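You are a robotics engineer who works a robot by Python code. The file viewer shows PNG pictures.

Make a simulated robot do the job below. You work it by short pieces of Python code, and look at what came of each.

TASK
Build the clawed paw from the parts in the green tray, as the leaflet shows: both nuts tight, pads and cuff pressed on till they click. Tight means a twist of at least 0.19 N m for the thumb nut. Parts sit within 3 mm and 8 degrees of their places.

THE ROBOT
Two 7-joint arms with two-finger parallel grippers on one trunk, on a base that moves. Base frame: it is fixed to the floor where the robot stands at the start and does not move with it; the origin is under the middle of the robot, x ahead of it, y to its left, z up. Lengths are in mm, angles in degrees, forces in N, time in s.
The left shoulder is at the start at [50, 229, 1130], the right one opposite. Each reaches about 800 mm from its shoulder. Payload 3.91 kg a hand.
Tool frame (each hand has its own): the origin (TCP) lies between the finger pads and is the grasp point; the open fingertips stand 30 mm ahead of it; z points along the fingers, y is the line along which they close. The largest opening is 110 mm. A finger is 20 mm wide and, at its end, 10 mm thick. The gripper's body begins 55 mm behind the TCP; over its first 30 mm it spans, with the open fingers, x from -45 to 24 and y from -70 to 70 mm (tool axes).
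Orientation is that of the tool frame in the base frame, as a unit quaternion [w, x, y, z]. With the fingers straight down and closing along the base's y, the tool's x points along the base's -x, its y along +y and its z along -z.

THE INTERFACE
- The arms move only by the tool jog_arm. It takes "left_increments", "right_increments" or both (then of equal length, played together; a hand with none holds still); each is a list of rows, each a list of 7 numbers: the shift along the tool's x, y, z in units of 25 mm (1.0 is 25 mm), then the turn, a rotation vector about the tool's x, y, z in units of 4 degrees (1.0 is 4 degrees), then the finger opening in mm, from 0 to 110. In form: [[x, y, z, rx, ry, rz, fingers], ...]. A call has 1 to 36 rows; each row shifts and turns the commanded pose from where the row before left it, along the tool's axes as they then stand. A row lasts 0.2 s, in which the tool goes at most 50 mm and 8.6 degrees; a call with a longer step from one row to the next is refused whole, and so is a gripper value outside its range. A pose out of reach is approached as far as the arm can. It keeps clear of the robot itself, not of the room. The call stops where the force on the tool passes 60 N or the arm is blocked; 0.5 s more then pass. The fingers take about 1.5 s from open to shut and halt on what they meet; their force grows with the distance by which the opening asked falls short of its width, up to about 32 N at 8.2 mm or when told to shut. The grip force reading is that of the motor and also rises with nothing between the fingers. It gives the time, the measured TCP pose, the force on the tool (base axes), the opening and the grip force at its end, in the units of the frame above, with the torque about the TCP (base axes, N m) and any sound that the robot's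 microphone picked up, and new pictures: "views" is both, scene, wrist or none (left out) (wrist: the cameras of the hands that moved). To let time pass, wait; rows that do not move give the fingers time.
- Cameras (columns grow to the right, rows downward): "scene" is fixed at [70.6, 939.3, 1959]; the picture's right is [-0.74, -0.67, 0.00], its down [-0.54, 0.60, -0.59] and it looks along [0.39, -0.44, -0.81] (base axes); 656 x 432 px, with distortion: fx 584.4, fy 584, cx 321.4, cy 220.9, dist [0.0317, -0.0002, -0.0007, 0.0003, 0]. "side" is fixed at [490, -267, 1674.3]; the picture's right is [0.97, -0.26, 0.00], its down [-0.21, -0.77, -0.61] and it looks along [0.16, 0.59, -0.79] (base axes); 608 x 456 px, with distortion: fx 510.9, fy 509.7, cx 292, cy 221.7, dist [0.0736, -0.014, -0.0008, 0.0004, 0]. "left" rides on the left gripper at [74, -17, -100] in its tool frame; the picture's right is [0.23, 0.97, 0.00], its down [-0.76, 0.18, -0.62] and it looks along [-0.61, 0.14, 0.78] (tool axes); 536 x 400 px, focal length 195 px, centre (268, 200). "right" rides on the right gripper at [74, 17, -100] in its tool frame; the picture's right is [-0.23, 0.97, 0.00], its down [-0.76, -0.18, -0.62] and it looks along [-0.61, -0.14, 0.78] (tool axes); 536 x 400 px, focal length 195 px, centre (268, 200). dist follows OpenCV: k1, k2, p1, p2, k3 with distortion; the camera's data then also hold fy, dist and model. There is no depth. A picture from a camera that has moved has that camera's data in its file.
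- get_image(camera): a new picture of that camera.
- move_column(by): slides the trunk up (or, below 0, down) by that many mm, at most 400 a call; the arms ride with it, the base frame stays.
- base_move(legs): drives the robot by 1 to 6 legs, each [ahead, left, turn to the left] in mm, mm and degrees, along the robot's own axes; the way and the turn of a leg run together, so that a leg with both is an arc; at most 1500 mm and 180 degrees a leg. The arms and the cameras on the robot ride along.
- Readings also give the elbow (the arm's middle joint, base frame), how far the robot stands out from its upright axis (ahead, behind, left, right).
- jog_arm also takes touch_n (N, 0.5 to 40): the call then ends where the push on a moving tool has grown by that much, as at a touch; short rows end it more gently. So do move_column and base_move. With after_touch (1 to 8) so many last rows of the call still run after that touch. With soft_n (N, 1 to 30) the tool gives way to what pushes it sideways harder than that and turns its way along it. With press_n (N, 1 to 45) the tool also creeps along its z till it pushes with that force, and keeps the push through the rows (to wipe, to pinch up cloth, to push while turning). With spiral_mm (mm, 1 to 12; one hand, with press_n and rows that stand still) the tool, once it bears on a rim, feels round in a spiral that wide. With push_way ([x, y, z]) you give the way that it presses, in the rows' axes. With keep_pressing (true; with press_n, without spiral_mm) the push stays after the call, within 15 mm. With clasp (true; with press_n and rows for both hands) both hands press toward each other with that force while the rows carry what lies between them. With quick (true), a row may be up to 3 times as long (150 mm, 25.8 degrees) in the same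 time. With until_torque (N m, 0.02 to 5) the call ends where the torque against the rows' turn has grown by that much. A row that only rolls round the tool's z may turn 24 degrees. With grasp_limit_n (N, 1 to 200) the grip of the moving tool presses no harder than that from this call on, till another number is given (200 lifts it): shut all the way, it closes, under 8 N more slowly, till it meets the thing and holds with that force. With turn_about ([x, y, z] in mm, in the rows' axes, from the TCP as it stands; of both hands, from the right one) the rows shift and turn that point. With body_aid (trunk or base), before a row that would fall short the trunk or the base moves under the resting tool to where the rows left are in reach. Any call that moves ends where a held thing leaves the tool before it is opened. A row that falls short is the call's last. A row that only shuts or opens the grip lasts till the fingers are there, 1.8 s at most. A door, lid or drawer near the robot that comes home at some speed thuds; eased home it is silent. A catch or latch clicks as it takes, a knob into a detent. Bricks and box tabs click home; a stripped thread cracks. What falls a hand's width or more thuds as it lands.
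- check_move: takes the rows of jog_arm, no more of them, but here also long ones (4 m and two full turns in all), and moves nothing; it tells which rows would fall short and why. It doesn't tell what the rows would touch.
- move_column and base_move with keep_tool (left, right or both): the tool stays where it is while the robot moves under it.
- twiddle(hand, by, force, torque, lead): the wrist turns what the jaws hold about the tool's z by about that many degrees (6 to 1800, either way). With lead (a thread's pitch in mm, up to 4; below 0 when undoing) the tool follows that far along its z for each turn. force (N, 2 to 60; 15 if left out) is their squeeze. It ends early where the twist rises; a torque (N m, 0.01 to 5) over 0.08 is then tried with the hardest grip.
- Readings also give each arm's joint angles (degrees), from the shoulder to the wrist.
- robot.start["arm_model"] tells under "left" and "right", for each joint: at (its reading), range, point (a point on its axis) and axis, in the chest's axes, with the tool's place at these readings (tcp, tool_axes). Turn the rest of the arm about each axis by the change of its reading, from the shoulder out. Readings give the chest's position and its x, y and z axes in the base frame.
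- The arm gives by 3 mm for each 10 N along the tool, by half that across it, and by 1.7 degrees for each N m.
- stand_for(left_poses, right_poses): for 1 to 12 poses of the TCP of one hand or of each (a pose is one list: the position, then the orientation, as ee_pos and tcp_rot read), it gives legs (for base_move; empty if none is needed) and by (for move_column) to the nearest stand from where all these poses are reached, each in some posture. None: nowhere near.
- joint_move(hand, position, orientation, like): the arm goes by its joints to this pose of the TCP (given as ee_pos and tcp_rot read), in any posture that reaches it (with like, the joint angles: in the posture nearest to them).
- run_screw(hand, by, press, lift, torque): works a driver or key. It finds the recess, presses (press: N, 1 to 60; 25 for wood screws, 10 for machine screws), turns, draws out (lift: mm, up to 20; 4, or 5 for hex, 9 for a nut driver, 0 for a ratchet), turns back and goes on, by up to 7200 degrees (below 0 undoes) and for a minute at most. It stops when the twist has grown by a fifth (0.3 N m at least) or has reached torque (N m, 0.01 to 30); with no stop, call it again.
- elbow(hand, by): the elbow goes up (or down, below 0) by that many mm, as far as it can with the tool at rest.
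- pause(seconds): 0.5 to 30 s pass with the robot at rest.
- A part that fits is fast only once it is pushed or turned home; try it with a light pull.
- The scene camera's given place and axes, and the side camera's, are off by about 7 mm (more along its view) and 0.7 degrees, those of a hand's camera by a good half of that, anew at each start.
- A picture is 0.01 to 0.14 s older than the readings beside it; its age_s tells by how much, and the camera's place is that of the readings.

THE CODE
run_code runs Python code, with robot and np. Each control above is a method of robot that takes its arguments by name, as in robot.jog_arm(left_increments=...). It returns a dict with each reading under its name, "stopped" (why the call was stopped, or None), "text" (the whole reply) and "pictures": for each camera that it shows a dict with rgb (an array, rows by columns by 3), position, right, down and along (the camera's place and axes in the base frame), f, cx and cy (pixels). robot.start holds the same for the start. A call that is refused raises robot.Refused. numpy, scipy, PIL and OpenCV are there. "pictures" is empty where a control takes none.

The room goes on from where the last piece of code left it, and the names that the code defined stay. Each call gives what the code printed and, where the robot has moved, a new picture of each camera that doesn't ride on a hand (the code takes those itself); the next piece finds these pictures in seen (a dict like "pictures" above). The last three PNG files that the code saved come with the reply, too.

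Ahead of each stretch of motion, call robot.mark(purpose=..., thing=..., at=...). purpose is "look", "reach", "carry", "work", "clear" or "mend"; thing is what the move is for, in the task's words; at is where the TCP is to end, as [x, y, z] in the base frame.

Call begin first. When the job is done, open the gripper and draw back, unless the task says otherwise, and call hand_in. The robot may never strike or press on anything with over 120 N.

Request:
begin()

```text
The code runs in /workdir/runs/start0.
time_s: 0.0
left_ee_pos: [359.1, 286.2, 1081.1]
left_tcp_rot: [-0.001, 0.0, 1.0, 0.0]
left_contact_force: [-0.1, 1.1, -0.2]
left_ft_torque: [0.01, -0.01, 0.0]
left_grip_width: 110.0
left_grip_force: 0.0
left_joint angles: [-18.1, 126.8, 30.8, 118.7, 124.5, -80.5, 41.6]
left_elbow: [126.3, 470.0, 1309.2]
right_ee_pos: [415.7, 15.2, 1015.4]
right_tcp_rot: [0.0, 0.0, 1.0, 0.0]
right_contact_force: [-0.6, 0.1, -0.4]
right_ft_torque: [-0.02, 0.01, 0.02]
right_grip_width: 110.1
right_grip_force: 0.0
right_joint angles: [86.6, 10.3, -72.6, 93.6, -92.4, 107.0, -97.6]
right_elbow: [359.0, -267.4, 1118.7]
trunk travel left (down, up): [-350.0, 153.0]
robot x, y, heading: [0.6, 0.1, -0.1]
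stands out: [461.0, 295.0, 546.0, 325.0]
chest position: [-0.1, -0.0, 1129.8]
chest axes: [[1.0, 0.0, 0.0], [0.0, 1.0, 0.0], [0.0, 0.0, 1.0]]
at 0 s; pictures: scene, side
```

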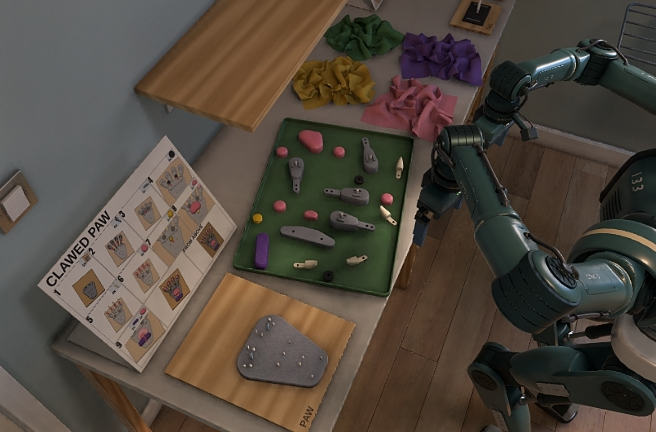

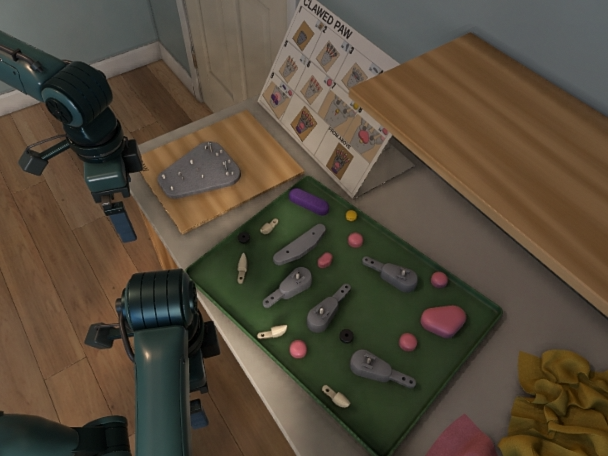

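```python
from PIL import Image
import cv2, os
print(robot.start.keys())
print(os.getcwd())
P={}
for c in ['scene','side','left','right']:
    r=robot.get_image(camera=c)
    print(r.keys())
    p=r['pictures'][c]; P[c]=p
    print({k:v for k,v in p.items() if k!='rgb'})
def save(a,name,s=1,box=None):
    im=Image.fromarray(a)
    if box: im=im.crop(box)
    im=im.resize((int(im.width*s),int(im.height*s)),Image.LANCZOS); im.save(name)
save(P['scene']['rgb'],'a.png',5,(30,125,250,380))
save(P['side']['rgb'],'b.png',6,(250,0,420,200))
save(np.hstack([P['left']['rgb'],P['right']['rgb']]),'c.png',1.5)
print(robot.start['arm_model'])
```

```text
dict_keys(['stopped', 'text', 'time_s', 'left_ee_pos', 'left_tcp_rot', 'left_contact_force', 'left_ft_torque', 'left_grip_width', 'left_grip_force', 'left_joint angles', 'left_elbow', 'right_ee_pos', 'right_tcp_rot', 'right_contact_force', 'right_ft_torque', 'right_grip_width', 'right_grip_force', 'right_joint angles', 'right_elbow', 'trunk travel left (down, up)', 'robot x, y, heading', 'stands out', 'chest position', 'chest axes', 'pictures', 'arm_model'])
/workdir/runs/start0
dict_keys(['stopped', 'text', 'taken', 'pictures'])
{'position': array([  70.6,  939.3, 1959. ]), 'right': array([-0.7441, -0.668 ,  0.    ]), 'down': array([-0.54  ,  0.6015, -0.5887]), 'along': array([ 0.3933, -0.4381, -0.8084]), 'f': 584.4, 'cx': 321.4, 'cy': 220.9, 'fy': 584.0, 'dist': array([ 0.0317, -0.0002, -0.0007,  0.0003,  0.    ]), 'model': 'radial', 'age_s': 0.093}
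dict_keys(['stopped', 'text', 'taken', 'pictures'])
{'position': array([ 490. , -267. , 1674.3]), 'right': array([ 0.9659, -0.259 ,  0.    ]), 'down': array([-0.2053, -0.7655, -0.6098]), 'along': array([ 0.158 ,  0.589 , -0.7926]), 'f': 510.9, 'cx': 292.0, 'cy': 221.7, 'fy': 509.7, 'dist': array([ 0.0736, -0.014 , -0.0008,  0.0004,  0.    ]), 'model': 'radial', 'age_s': 0.101}
dict_keys(['stopped', 'text', 'taken', 'pictures'])
{'position': array([ 286.5,  270.1, 1181.6]), 'right': array([-0.2277,  0.9738,  0.0018]), 'down': array([0.762, 0.177, 0.623]), 'along': array([ 0.6062,  0.1432, -0.7823]), 'f': 195.0, 'cx': 268.0, 'cy': 200.0, 'age_s': 0.079}
dict_keys(['stopped', 'text', 'taken', 'pictures'])
{'position': array([ 342.4,   33.2, 1114.9]), 'right': array([ 0.2277,  0.9737, -0.0013]), 'down': array([ 0.7621, -0.1774,  0.6226]), 'along': array([ 0.606 , -0.1428, -0.7826]), 'f': 195.0, 'cx': 268.0, 'cy': 200.0, 'age_s': 0.088}
{'left': {'at': [-18.15, 126.81, 30.85, 118.66, 124.46, -80.47, 41.55], 'range': [[-66.0, 170.0], [-23.0, 147.0], [-147.0, 147.0], [2.0, 144.0], [-164.0, 164.0], [-115.0, 115.0], [-172.0, 172.0]], 'point': [[50.0, 164.6, 0.0], [50.0, 229.0, 0.0], [67.4, 303.5, 53.0], [126.7, 471.0, 179.0], [210.0, 419.4, 174.3], [360.6, 286.1, 140.5], [360.6, 286.1, 85.5]], 'axis': [[0.0, -1.0, 0.0], [0.9503, 0.0, -0.3114], [-0.1866, -0.8006, -0.5694], [0.2732, 0.5144, -0.8129], [-0.7386, 0.6535, 0.1654], [-0.6627, -0.7489, -0.0005], [-0.0004, -0.0002, 1.0]], 'slides': [False, False, False, False, False, False, False], 'tcp': [360.7, 286.1, -49.5], 'tool_axes': [[-1.0, -0.0008, -0.0004], [-0.0008, 1.0, 0.0002], [0.0004, 0.0002, -1.0]]}, 'right': {'at': [86.63, 10.33, -72.55, 93.55, -92.38, 107.0, -97.64], 'range': [[-66.0, 170.0], [-23.0, 147.0], [-147.0, 147.0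], [2.0, 144.0], [-164.0, 164.0], [-115.0, 115.0], [-172.0, 172.0]], 'point': [[50.0, -164.6, 0.0], [50.0, -229.0, 0.0], [141.3, -245.7, -5.4], [358.2, -265.8, -12.1], [390.3, -177.3, 15.2], [416.2, 16.1, 74.8], [416.2, 16.1, 19.8]], 'axis': [[0.0, -1.0, 0.0], [-0.0587, 0.0, -0.9983], [0.9821, -0.1793, -0.0577], [0.0023, -0.295, 0.9555], [0.1272, 0.9478, 0.2923], [-0.9911, 0.133, 0.0], [0.0, 0.0, -1.0]], 'slides': [False, False, False, False, False, False, False], 'tcp': [416.2, 16.1, -115.2], 'tool_axes': [[-1.0, 0.0, 0.0], [0.0, 1.0, 0.0], [0.0, 0.0, -1.0]]}}
at 0 s; pictures: a.png, b.png, c.png
```

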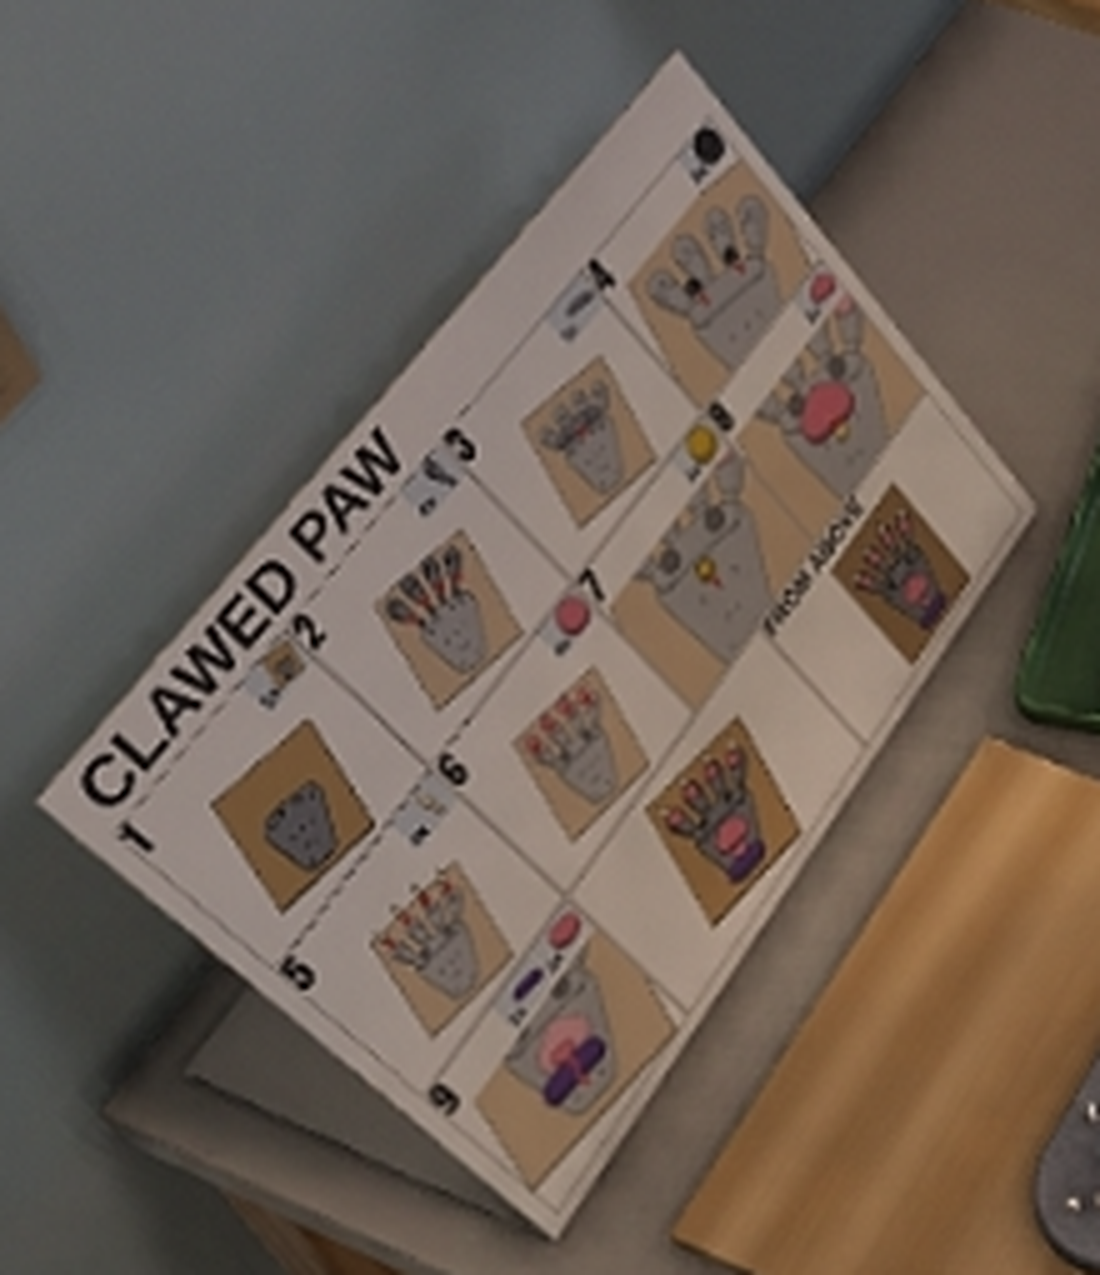

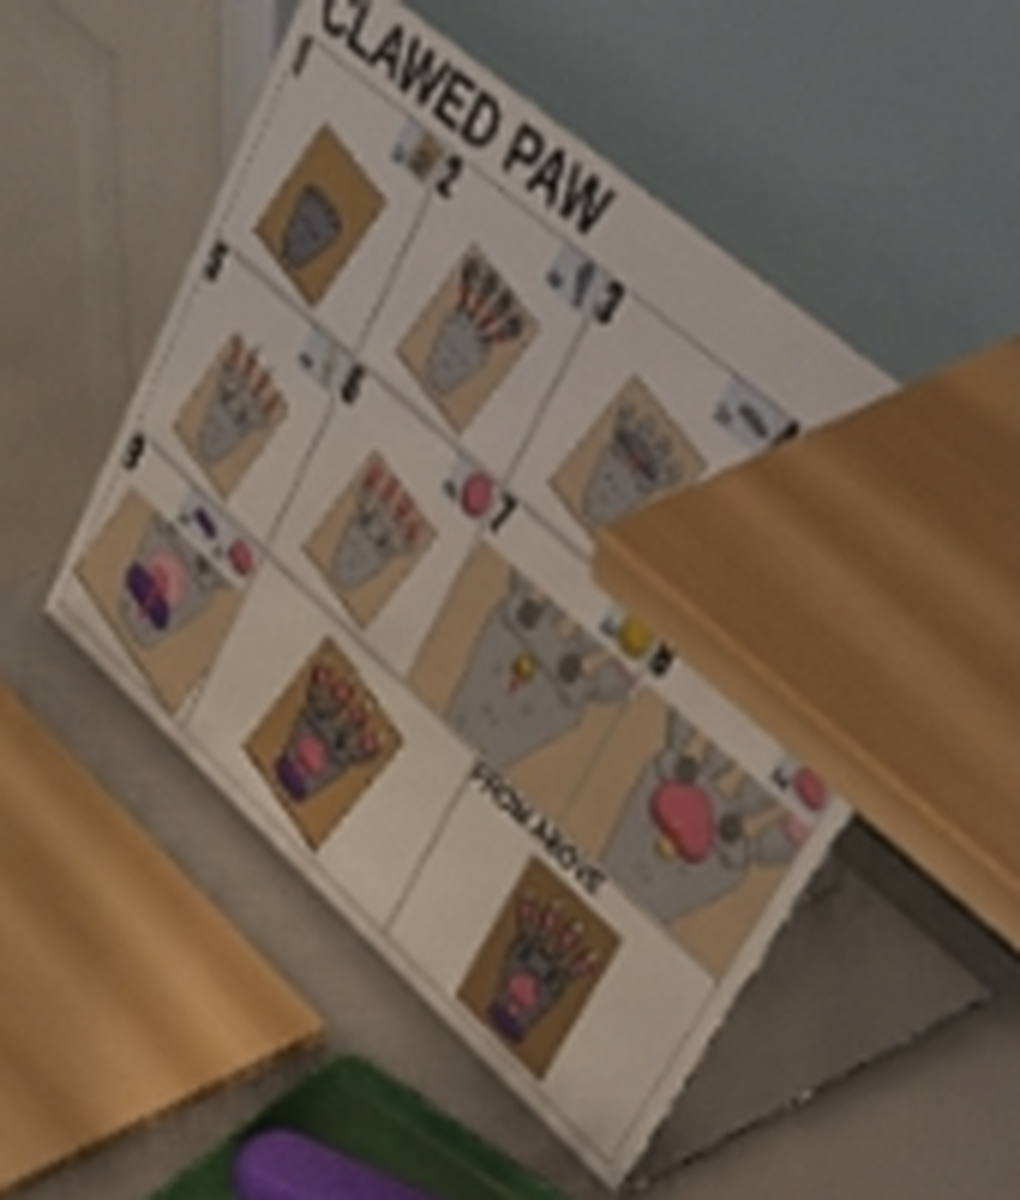

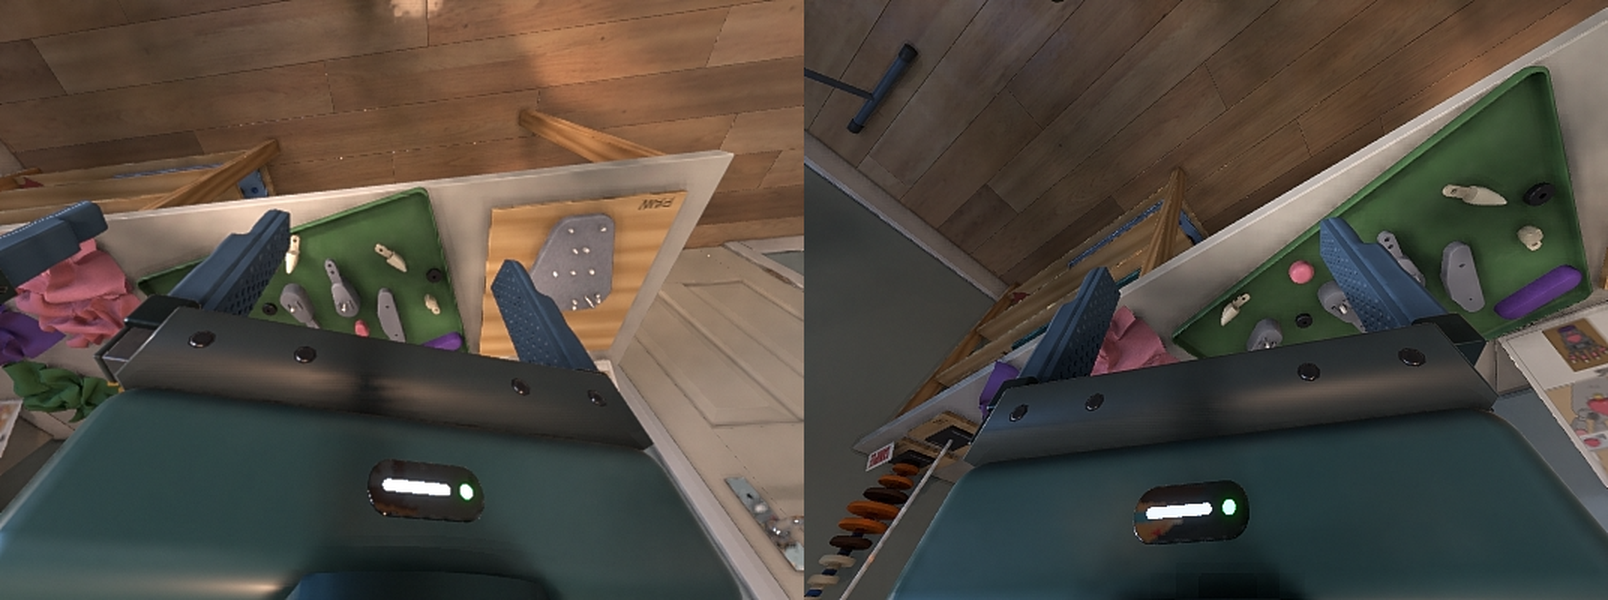

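```python
def grab(c,n=8):
    acc=None
    for i in range(n):
        p=robot.get_image(camera=c)['pictures'][c]
        acc=p['rgb'].astype(np.float32) if acc is None else acc+p['rgb']
    p=dict(p); p['rgbf']=acc/n; p['rgb']=np.clip(acc/n+0.5,0,255).astype(np.uint8)
    return p
import time
t=time.time()
S0=grab('scene',16); D0=grab('side',16); L0=grab('left',8); R0=grab('right',8)
print(time.time()-t)
def enh(a,g=0.75,gain=1.15):
    return np.clip(255*(gain*a.astype(np.float32)/255)**g,0,255).astype(np.uint8)
def rect(p,pts,W,H):
    M=cv2.getPerspectiveTransform(np.float32(pts),np.float32([[0,0],[W,0],[W,H],[0,H]]))
    return cv2.warpPerspective(p['rgbf'],M,(W,H),flags=cv2.INTER_LANCZOS4)
pts=np.array([[37,801],[680,50],[1037,510],[556,1240]])/5+[30,125]-0.5
a=rect(S0,pts,1600,1150)
a=a+1.2*(a-cv2.GaussianBlur(a,(0,0),6))
save(enh(np.clip(a,0,255)),'a.png')
save(enh(D0['rgb']),'b.png',4.5,(180,165,510,456))
save(enh(S0['rgb']),'c.png',6,(225,110,425,305))
```

```text
19.78783106803894
at 0 s; pictures: a.png, b.png, c.png
```

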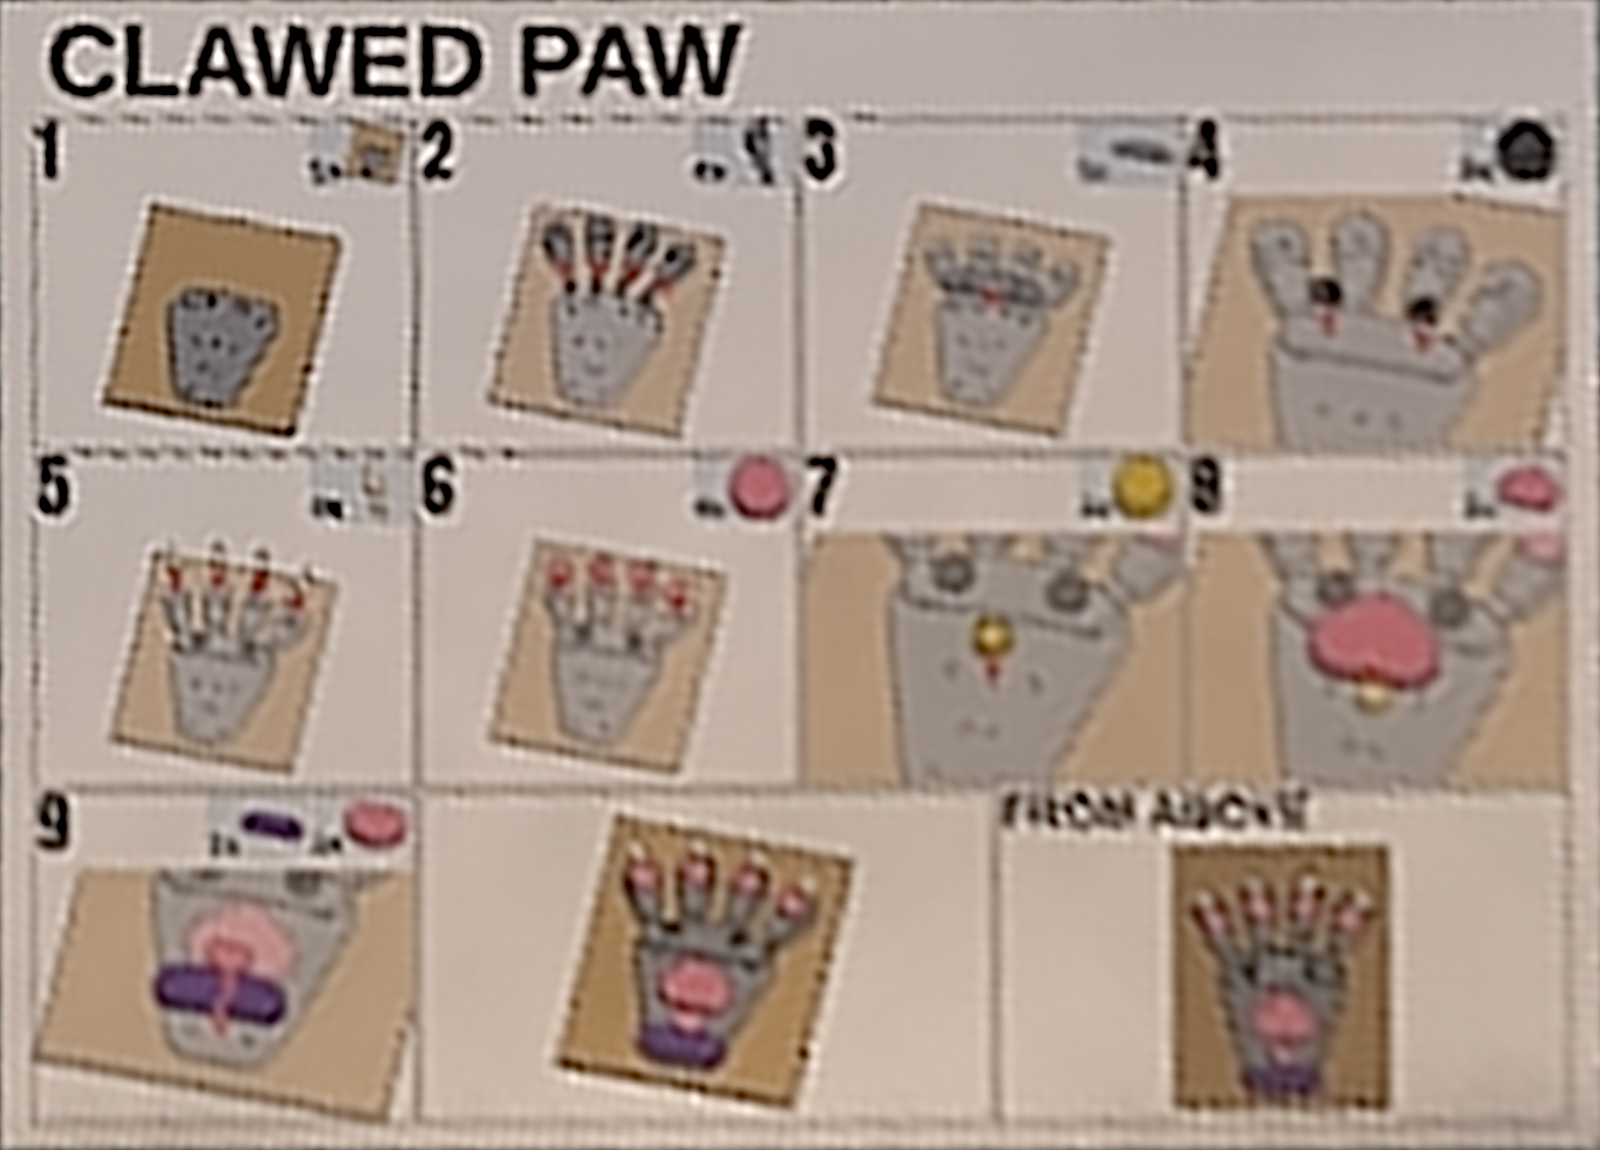

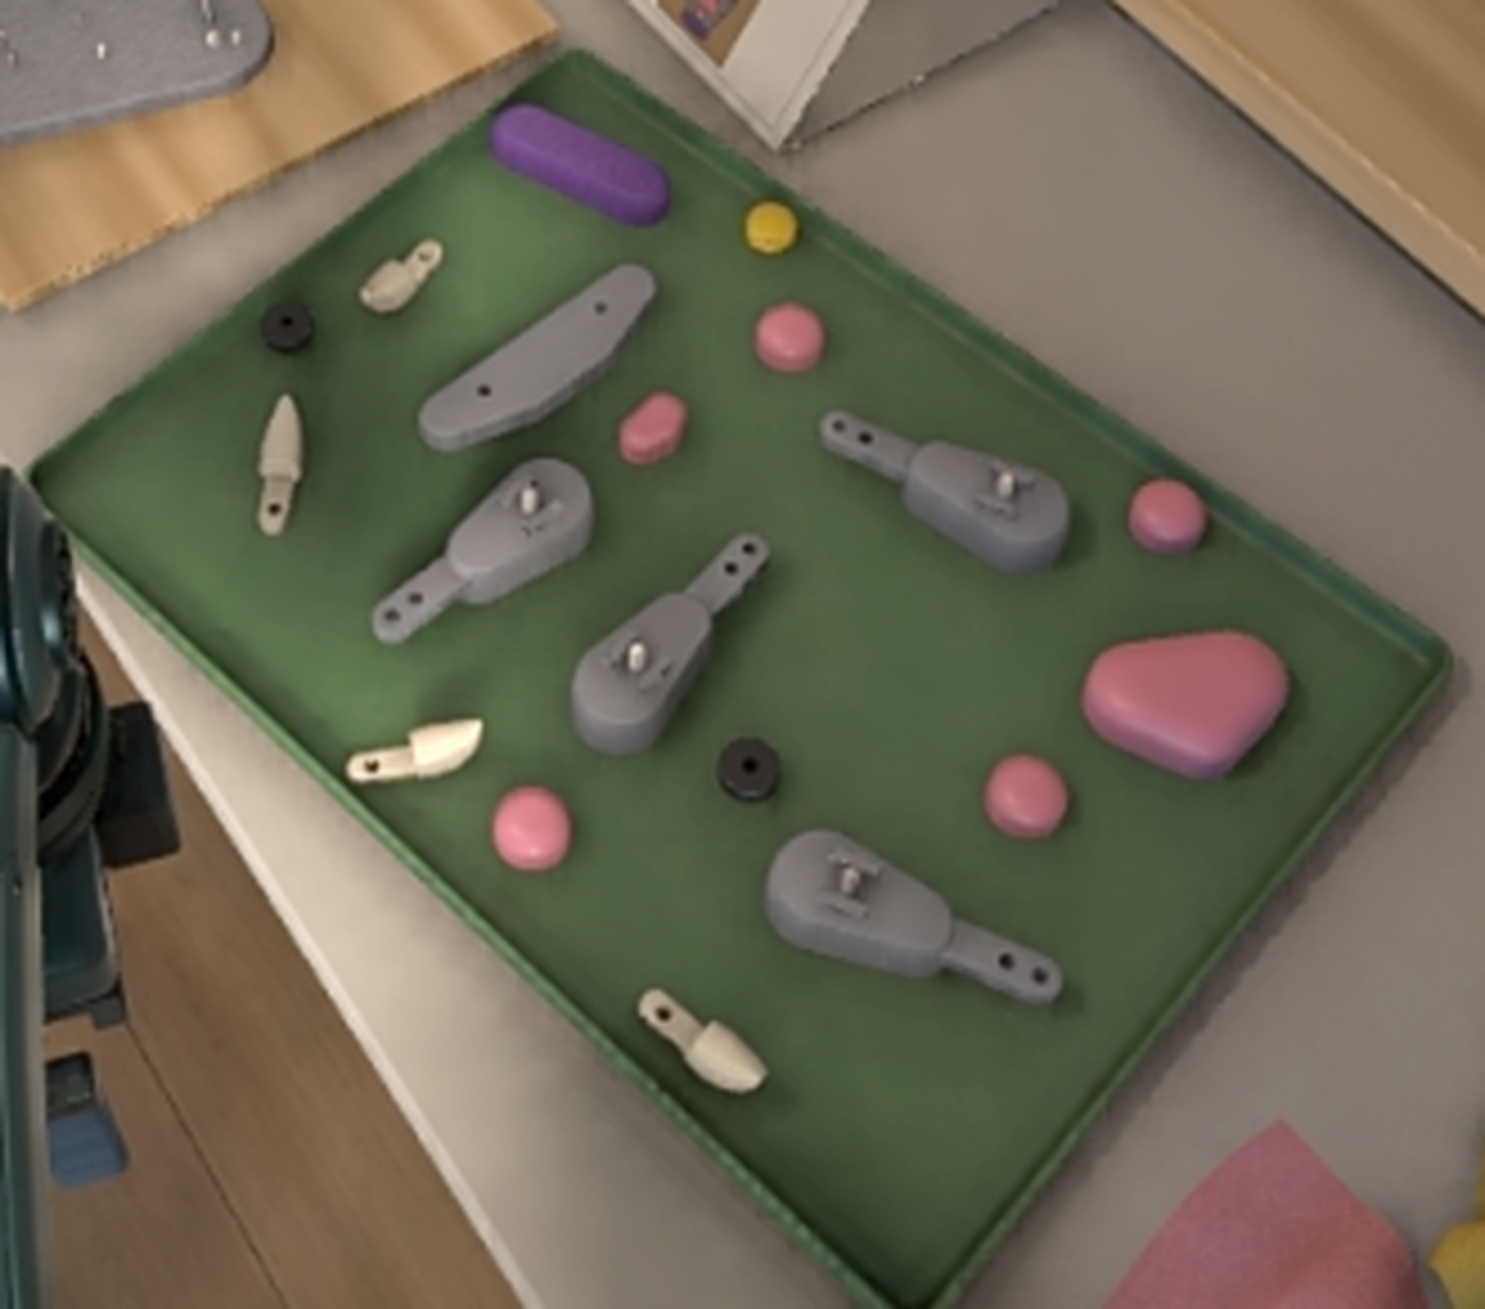

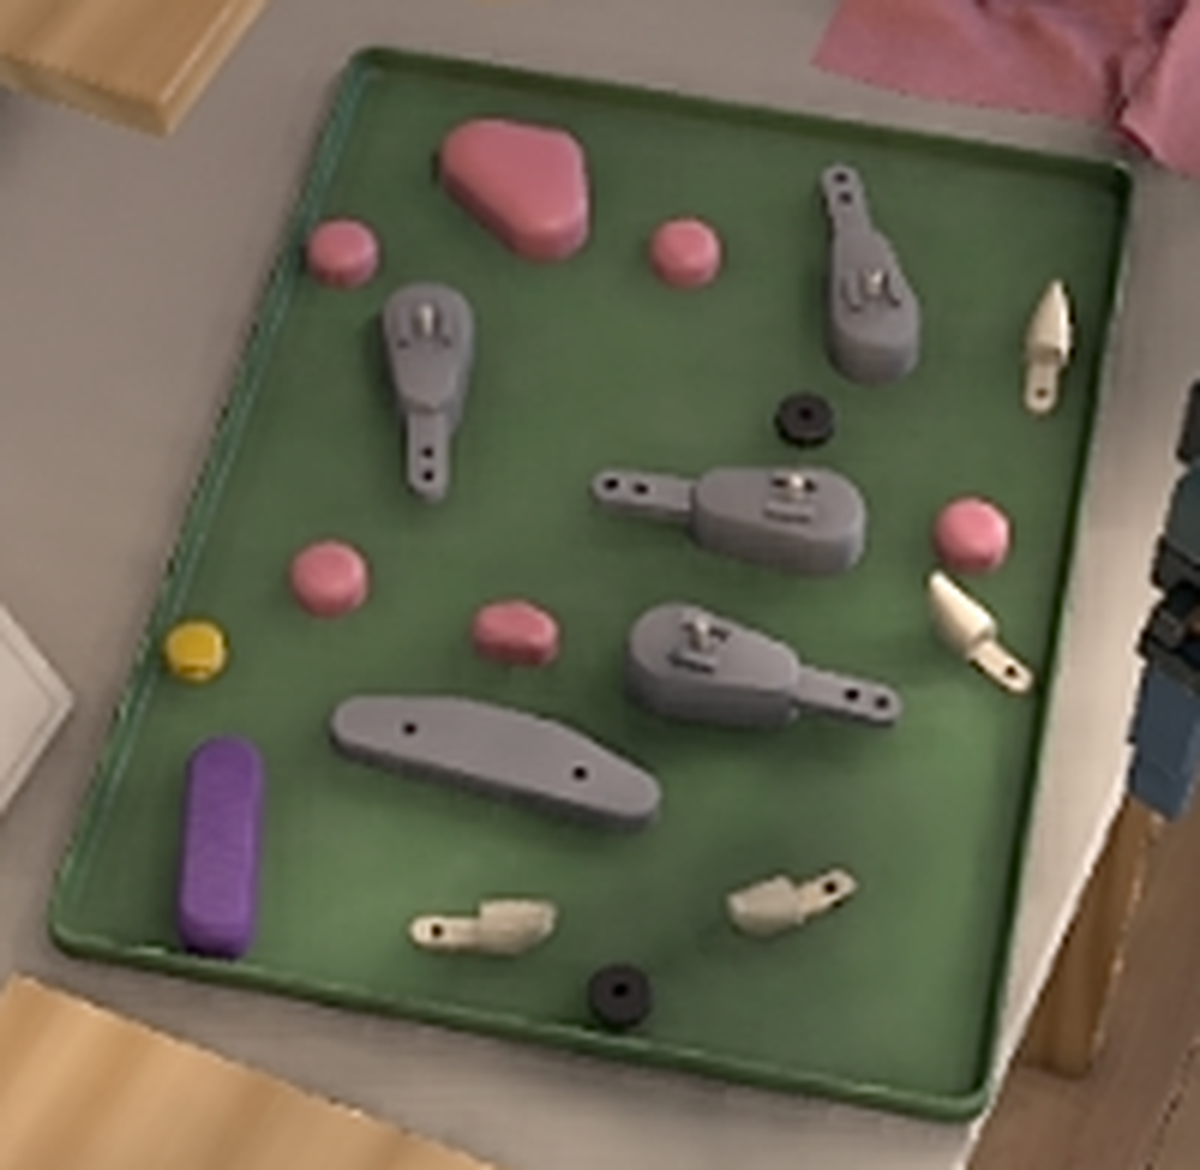

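```python
save(enh(D0['rgb']),'a.png',12,(145,130,255,210))
save(enh(S0['rgb']),'b.png',12,(225,305,340,400))
save(enh(L0['rgb']),'c.png',12,(335,125,435,225))
```

```text
at 0 s; pictures: a.png, b.png, c.png
```

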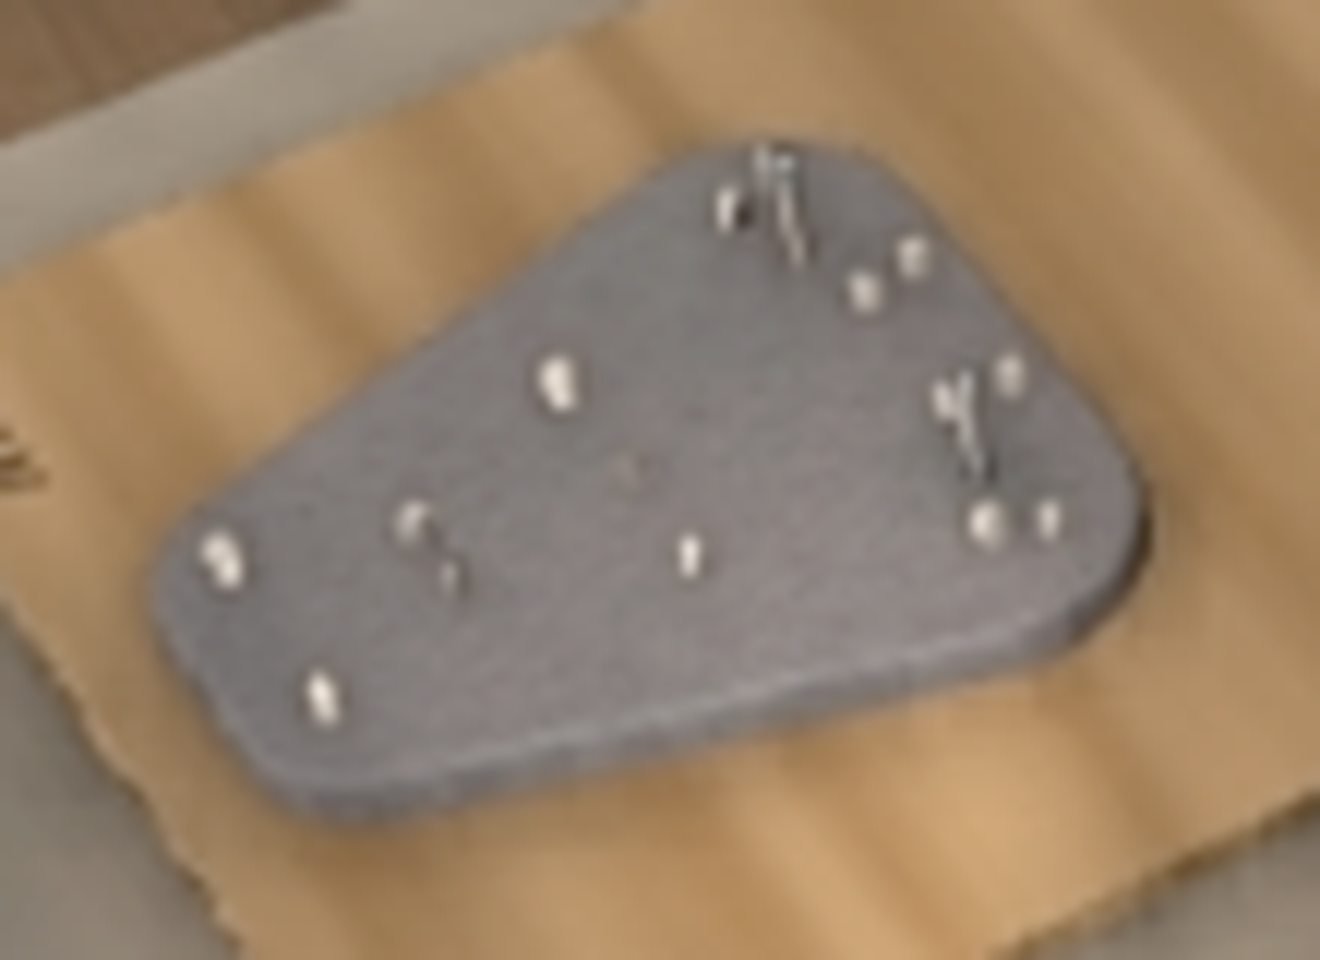

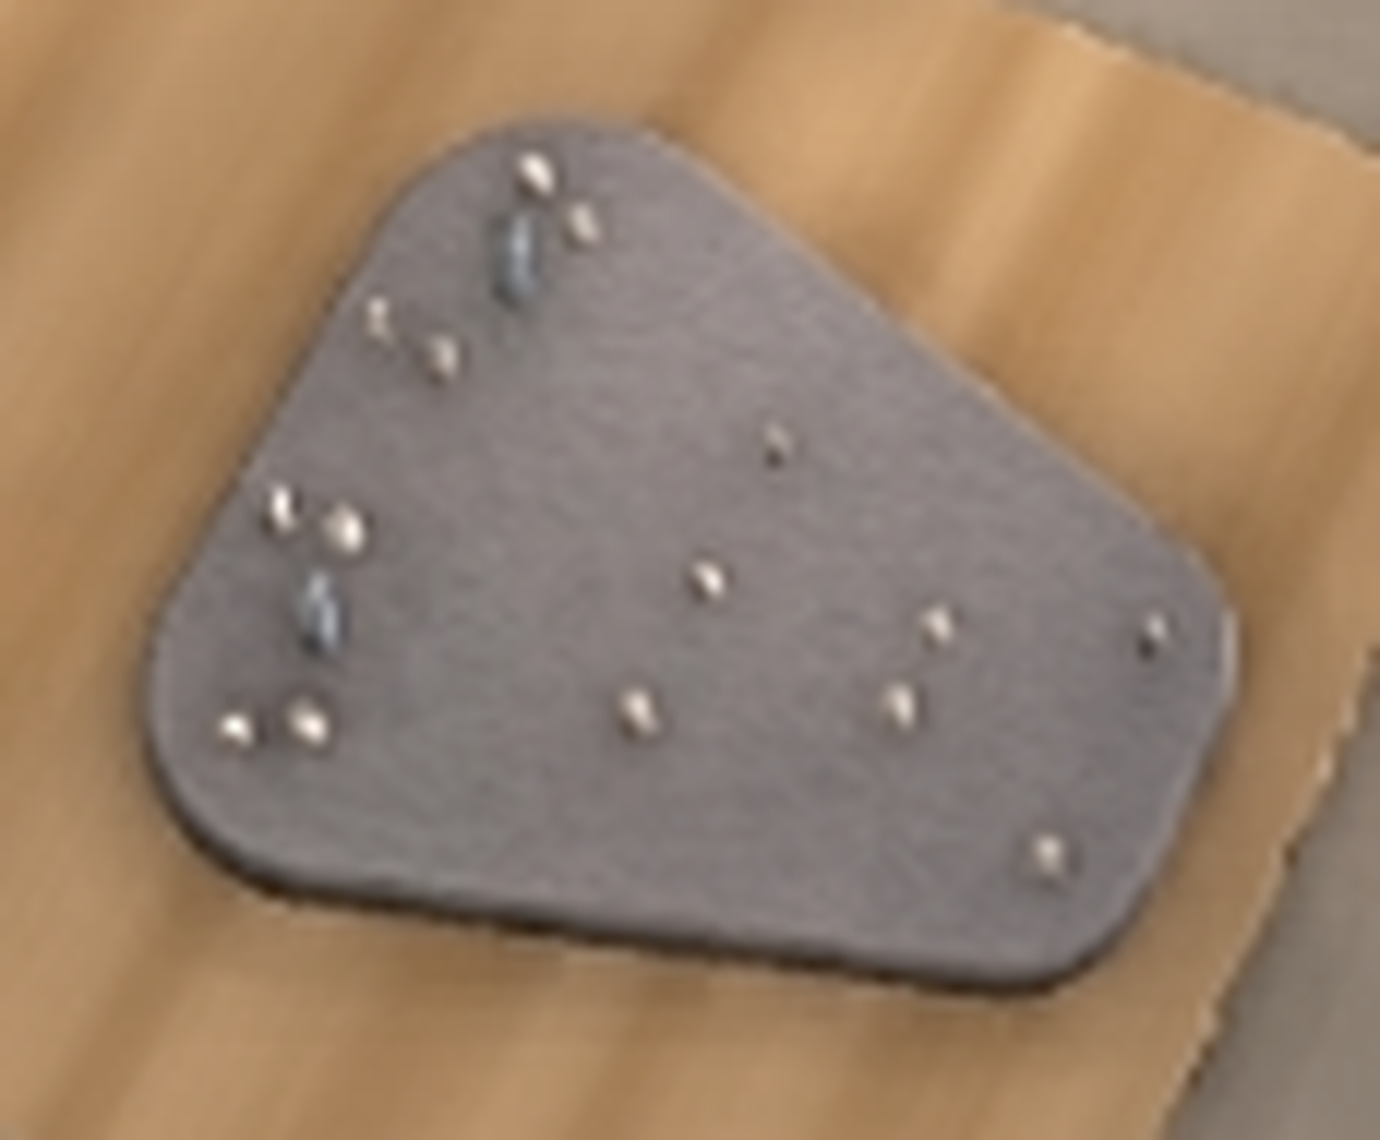

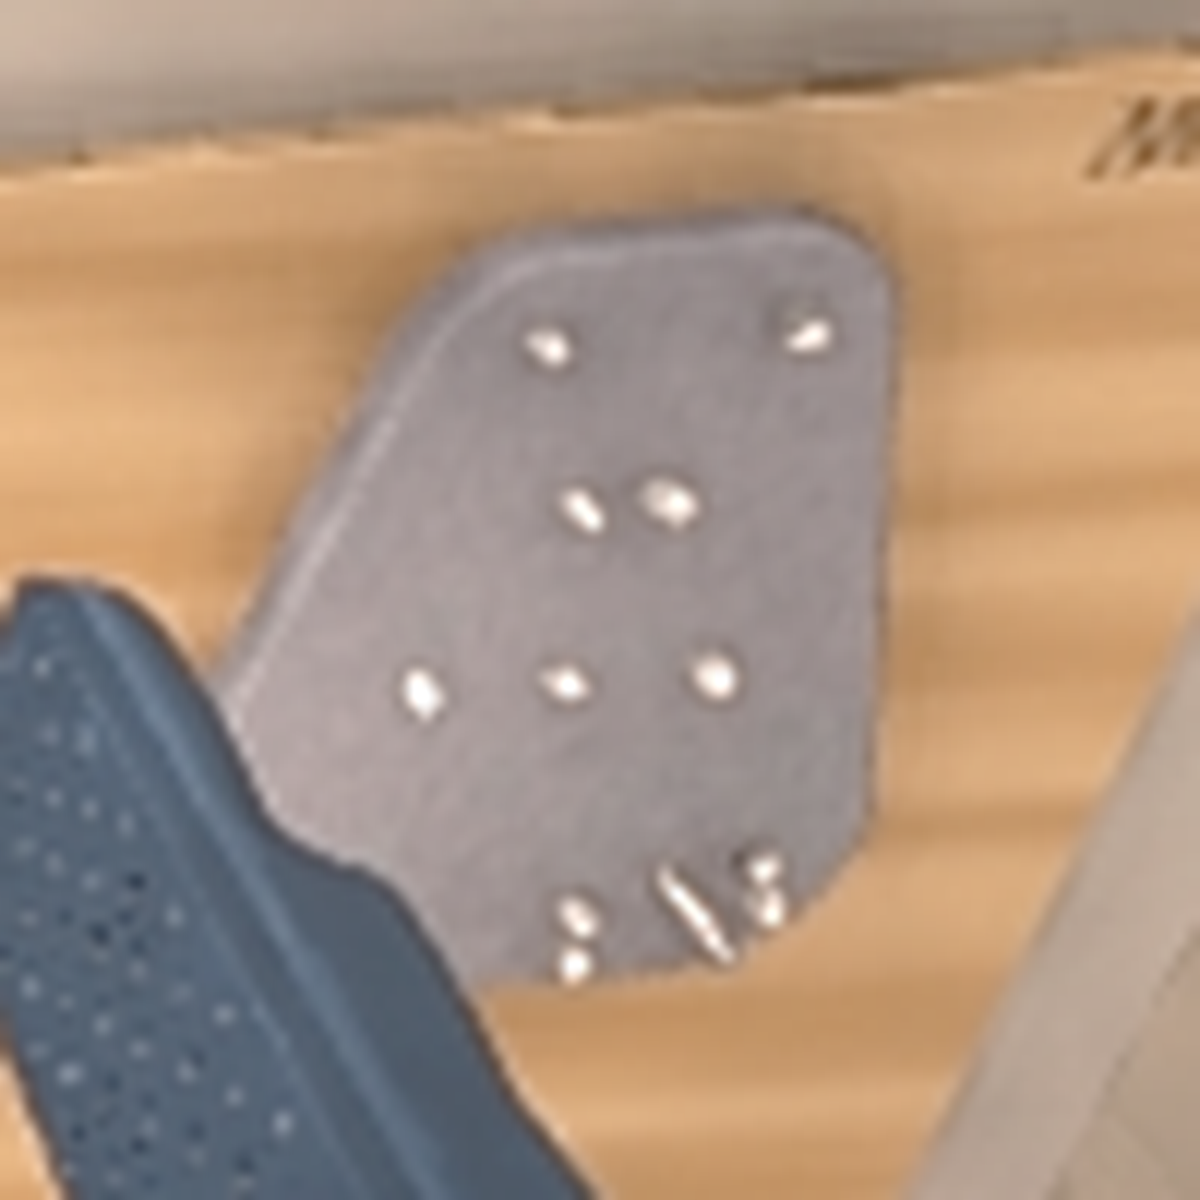

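```python
from scipy.spatial.transform import Rotation as Rot
from scipy.optimize import least_squares
np.set_printoptions(precision=2,suppress=True,linewidth=150)
def camR(p):
    M=np.array([p['right'],p['down'],p['along']],float)
    u,s,vt=np.linalg.svd(M); return u@vt
def proj(p,X):
    X=np.atleast_2d(np.array(X,float))
    c=(X-p['position'])@camR(p).T
    x=c[:,0]/c[:,2]; y=c[:,1]/c[:,2]
    if 'dist' in p:
        k1,k2,p1,p2,k3=p['dist']; r2=x*x+y*y; k=1+k1*r2+k2*r2**2+k3*r2**3
        x,y=x*k+2*p1*x*y+p2*(r2+2*x*x), y*k+p1*(r2+2*y*y)+2*p2*x*y
    return np.stack([p['f']*x+p['cx'],p.get('fy',p['f'])*y+p['cy']],1)
def ray(p,uv):
    uv=np.atleast_2d(np.array(uv,float))
    K=np.array([[p['f'],0,p['cx']],[0,p.get('fy',p['f']),p['cy']],[0,0,1]])
    n=cv2.undistortPoints(uv.reshape(-1,1,2),K,np.array(p.get('dist',np.zeros(5)))).reshape(-1,2)
    d=np.c_[n,np.ones(len(n))]@camR(p)
    return d/np.linalg.norm(d,axis=1,keepdims=True)
def onz(p,uv,z):
    d=ray(p,uv); t=(z-p['position'][2])/d[:,2]
    return p['position']+d*t[:,None]
def tri(obs):
    A=np.zeros((3,3)); b=np.zeros(3)
    for p,uv in obs:
        d=ray(p,uv)[0]; M=np.eye(3)-np.outer(d,d); A+=M; b+=M@p['position']
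    X=np.linalg.solve(A,b)
    return X,[float(np.linalg.norm(proj(p,X)[0]-uv)) for p,uv in obs]
def un(uv,s,o): return np.array(uv,float)/s+o-0.5
sd=lambda *uv: un(uv,4.5,(180,165)); sc=lambda *uv: un(uv,6,(225,110))
C={ 'nutA':(sd(286,321),sc(619,990)), 'nutB':(sd(749,765),sc(805,413)),
'barh1':(sd(484,390),sc(580,773)),'barh2':(sd(600,307),sc(410,728)),
't1h1':(sd(391,615),sc(883,703)),'t1h2':(sd(415,598),sc(852,694)),
't2h1':(sd(748,548),sc(610,484)),'t2h2':(sd(730,568),sc(640,489)),
't3h1':(sd(838,426),sc(428,475)),'t3h2':(sd(865,438),sc(428,452)),
't4h1':(sd(1039,974),sc(841,178)),'t4h2':(sd(1006,961),sc(845,197)),
'c1h':(sd(426,256),sc(437,931)),'c2h':(sd(273,509),sc(832,887)),'c3h':(sd(372,766),sc(1011,672)),'c4h':(sd(663,1014),sc(1041,393)),
'c3tip':(sd(481,720),sc(934,573)),
'yel':(sd(771,225),sc(196,645)),'p1':(sd(790,332),sc(330,572)),'p2':(sd(1167,508),sc(343,245)),'p3':(sd(1027,790),sc(686,245)),'p4':(sd(532,820),sc(972,528)),
'small':(sd(654,423),sc(516,624)),'cuff':(sd(580,155),sc(222,832)),'palm':(sd(1190,685),sc(520,172)),
}
sd2=lambda *uv: un(uv,12,(145,130)); sc2=lambda *uv: un(uv,12,(225,305))
C.update({'cuffL':(sd2(222,560),sc2(1048,855)),'cuffR':(sd2(322,697),sc2(1153,632)),'smL':(sd2(412,522),sc2(900,705)),'smR':(sd2(450,577),sc2(938,625)),
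'pL':(sd2(558,383),sc2(638,710)),'pR':(sd2(689,553),sc2(777,440)),'pM':(sd2(628,468),sc2(708,578)),
'4a':(sd2(988,523),sc2(582,220)),'4b':(sd2(1048,518),sc2(535,172)),'3a':(sd2(945,400),sc2(442,357)),'3b':(sd2(1010,373),sc2(378,315)),
'2a':(sd2(864,291),sc2(345,527)),'2b':(sd2(912,255),sc2(280,507)),'1a':(sd2(728,208),sc2(308,722)),'1b':(sd2(765,160),sc2(235,728))})
for k,(a,b) in C.items():
    X,e=tri([(D0,a),(S0,b)]); print(k,X,np.round(e,1))
```

```text
nutA [547.95 398.22 759.63] [4.6 4.2]
nutB [688.84 116.73 758.21] [6.8 4.8]
barh1 [629.79 331.47 761.62] [5.2 4.5]
barh2 [696.83 362.61 763.97] [5.1 4.5]
t1h1 [557.97 222.97 765.3 ] [6.1 4.8]
t1h2 [570.3  228.21 765.81] [6.  4.8]
t2h1 [720.4  211.93 769.17] [6.1 4.7]
t2h2 [709.43 204.75 768.14] [6.2 4.8]
t3h1 [781.71 262.1  771.33] [5.8 4.6]
t3h2 [791.13 252.48 771.27] [6.  4.7]
t4h1 [767.    -0.76 766.22] [8.4 5.3]
t4h2 [757.15   7.55 766.13] [8.  5.1]
c1h [624.15 423.52 753.69] [4.7 4.4]
c2h [519.97 299.93 750.52] [5.3 4.5]
c3h [534.68 163.39 747.36] [6.4 4.8]
c4h [622.89  28.75 746.02] [7.5 4.9]
c3tip [582.37 159.7  772.81] [6.6 4.9]
yel [795.13 390.62 762.25] [4.8 4.3]
p1 [781.12 324.7  762.58] [5.5 4.6]
p2 [910.38 184.36 766.  ] [6.7 4.9]
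p3 [796.34  75.13 759.95] [7.6 5.1]
p4 [593.16 117.85 755.61] [6.9 4.9]
small [702.17 291.96 761.87] [5.5 4.5]
cuff [713.81 453.97 770.26] [4.4 4.2]
palm [878.85  98.43 770.24] [7.5 5.1]
cuffL [401.49 611.35 772.45] [3.4 3.8]
cuffR [415.61 568.82 773.59] [3.7 4. ]
smL [439.   609.22 775.17] [3.4 3.8]
smR [444.34 593.47 774.28] [3.4 3.7]
pL [472.79 640.55 774.65] [3.2 3.6]
pR [490.5  587.06 774.8 ] [3.4 3.7]
pM [482.08 614.24 773.47] [3.5 3.9]
4a [548.51 579.39 774.8 ] [3.7 3.9]
4b [561.1  578.09 774.76] [3.3 3.5]
3a [547.36 615.81 774.42] [3.2 3.5]
3b [561.36 618.19 776.14] [3.2 3.5]
2a [536.88 650.79 774.19] [3.2 3.6]
2b [547.89 656.39 776.13] [3.3 3.7]
1a [514.33 681.05 775.25] [3.  3.5]
1b [523.29 690.89 776.98] [3.3 3.8]
at 0 s; pictures: none, as the robot has not moved
```

```python
save(enh(L0['rgb']),'a.png',6,(80,100,335,245))
save(enh(R0['rgb'],0.65),'b.png',5,(240,30,536,245))
save(enh(S0['rgb'],0.65),'c.png',2.4)
```

```text
at 0 s; pictures: a.png, b.png, c.png
```

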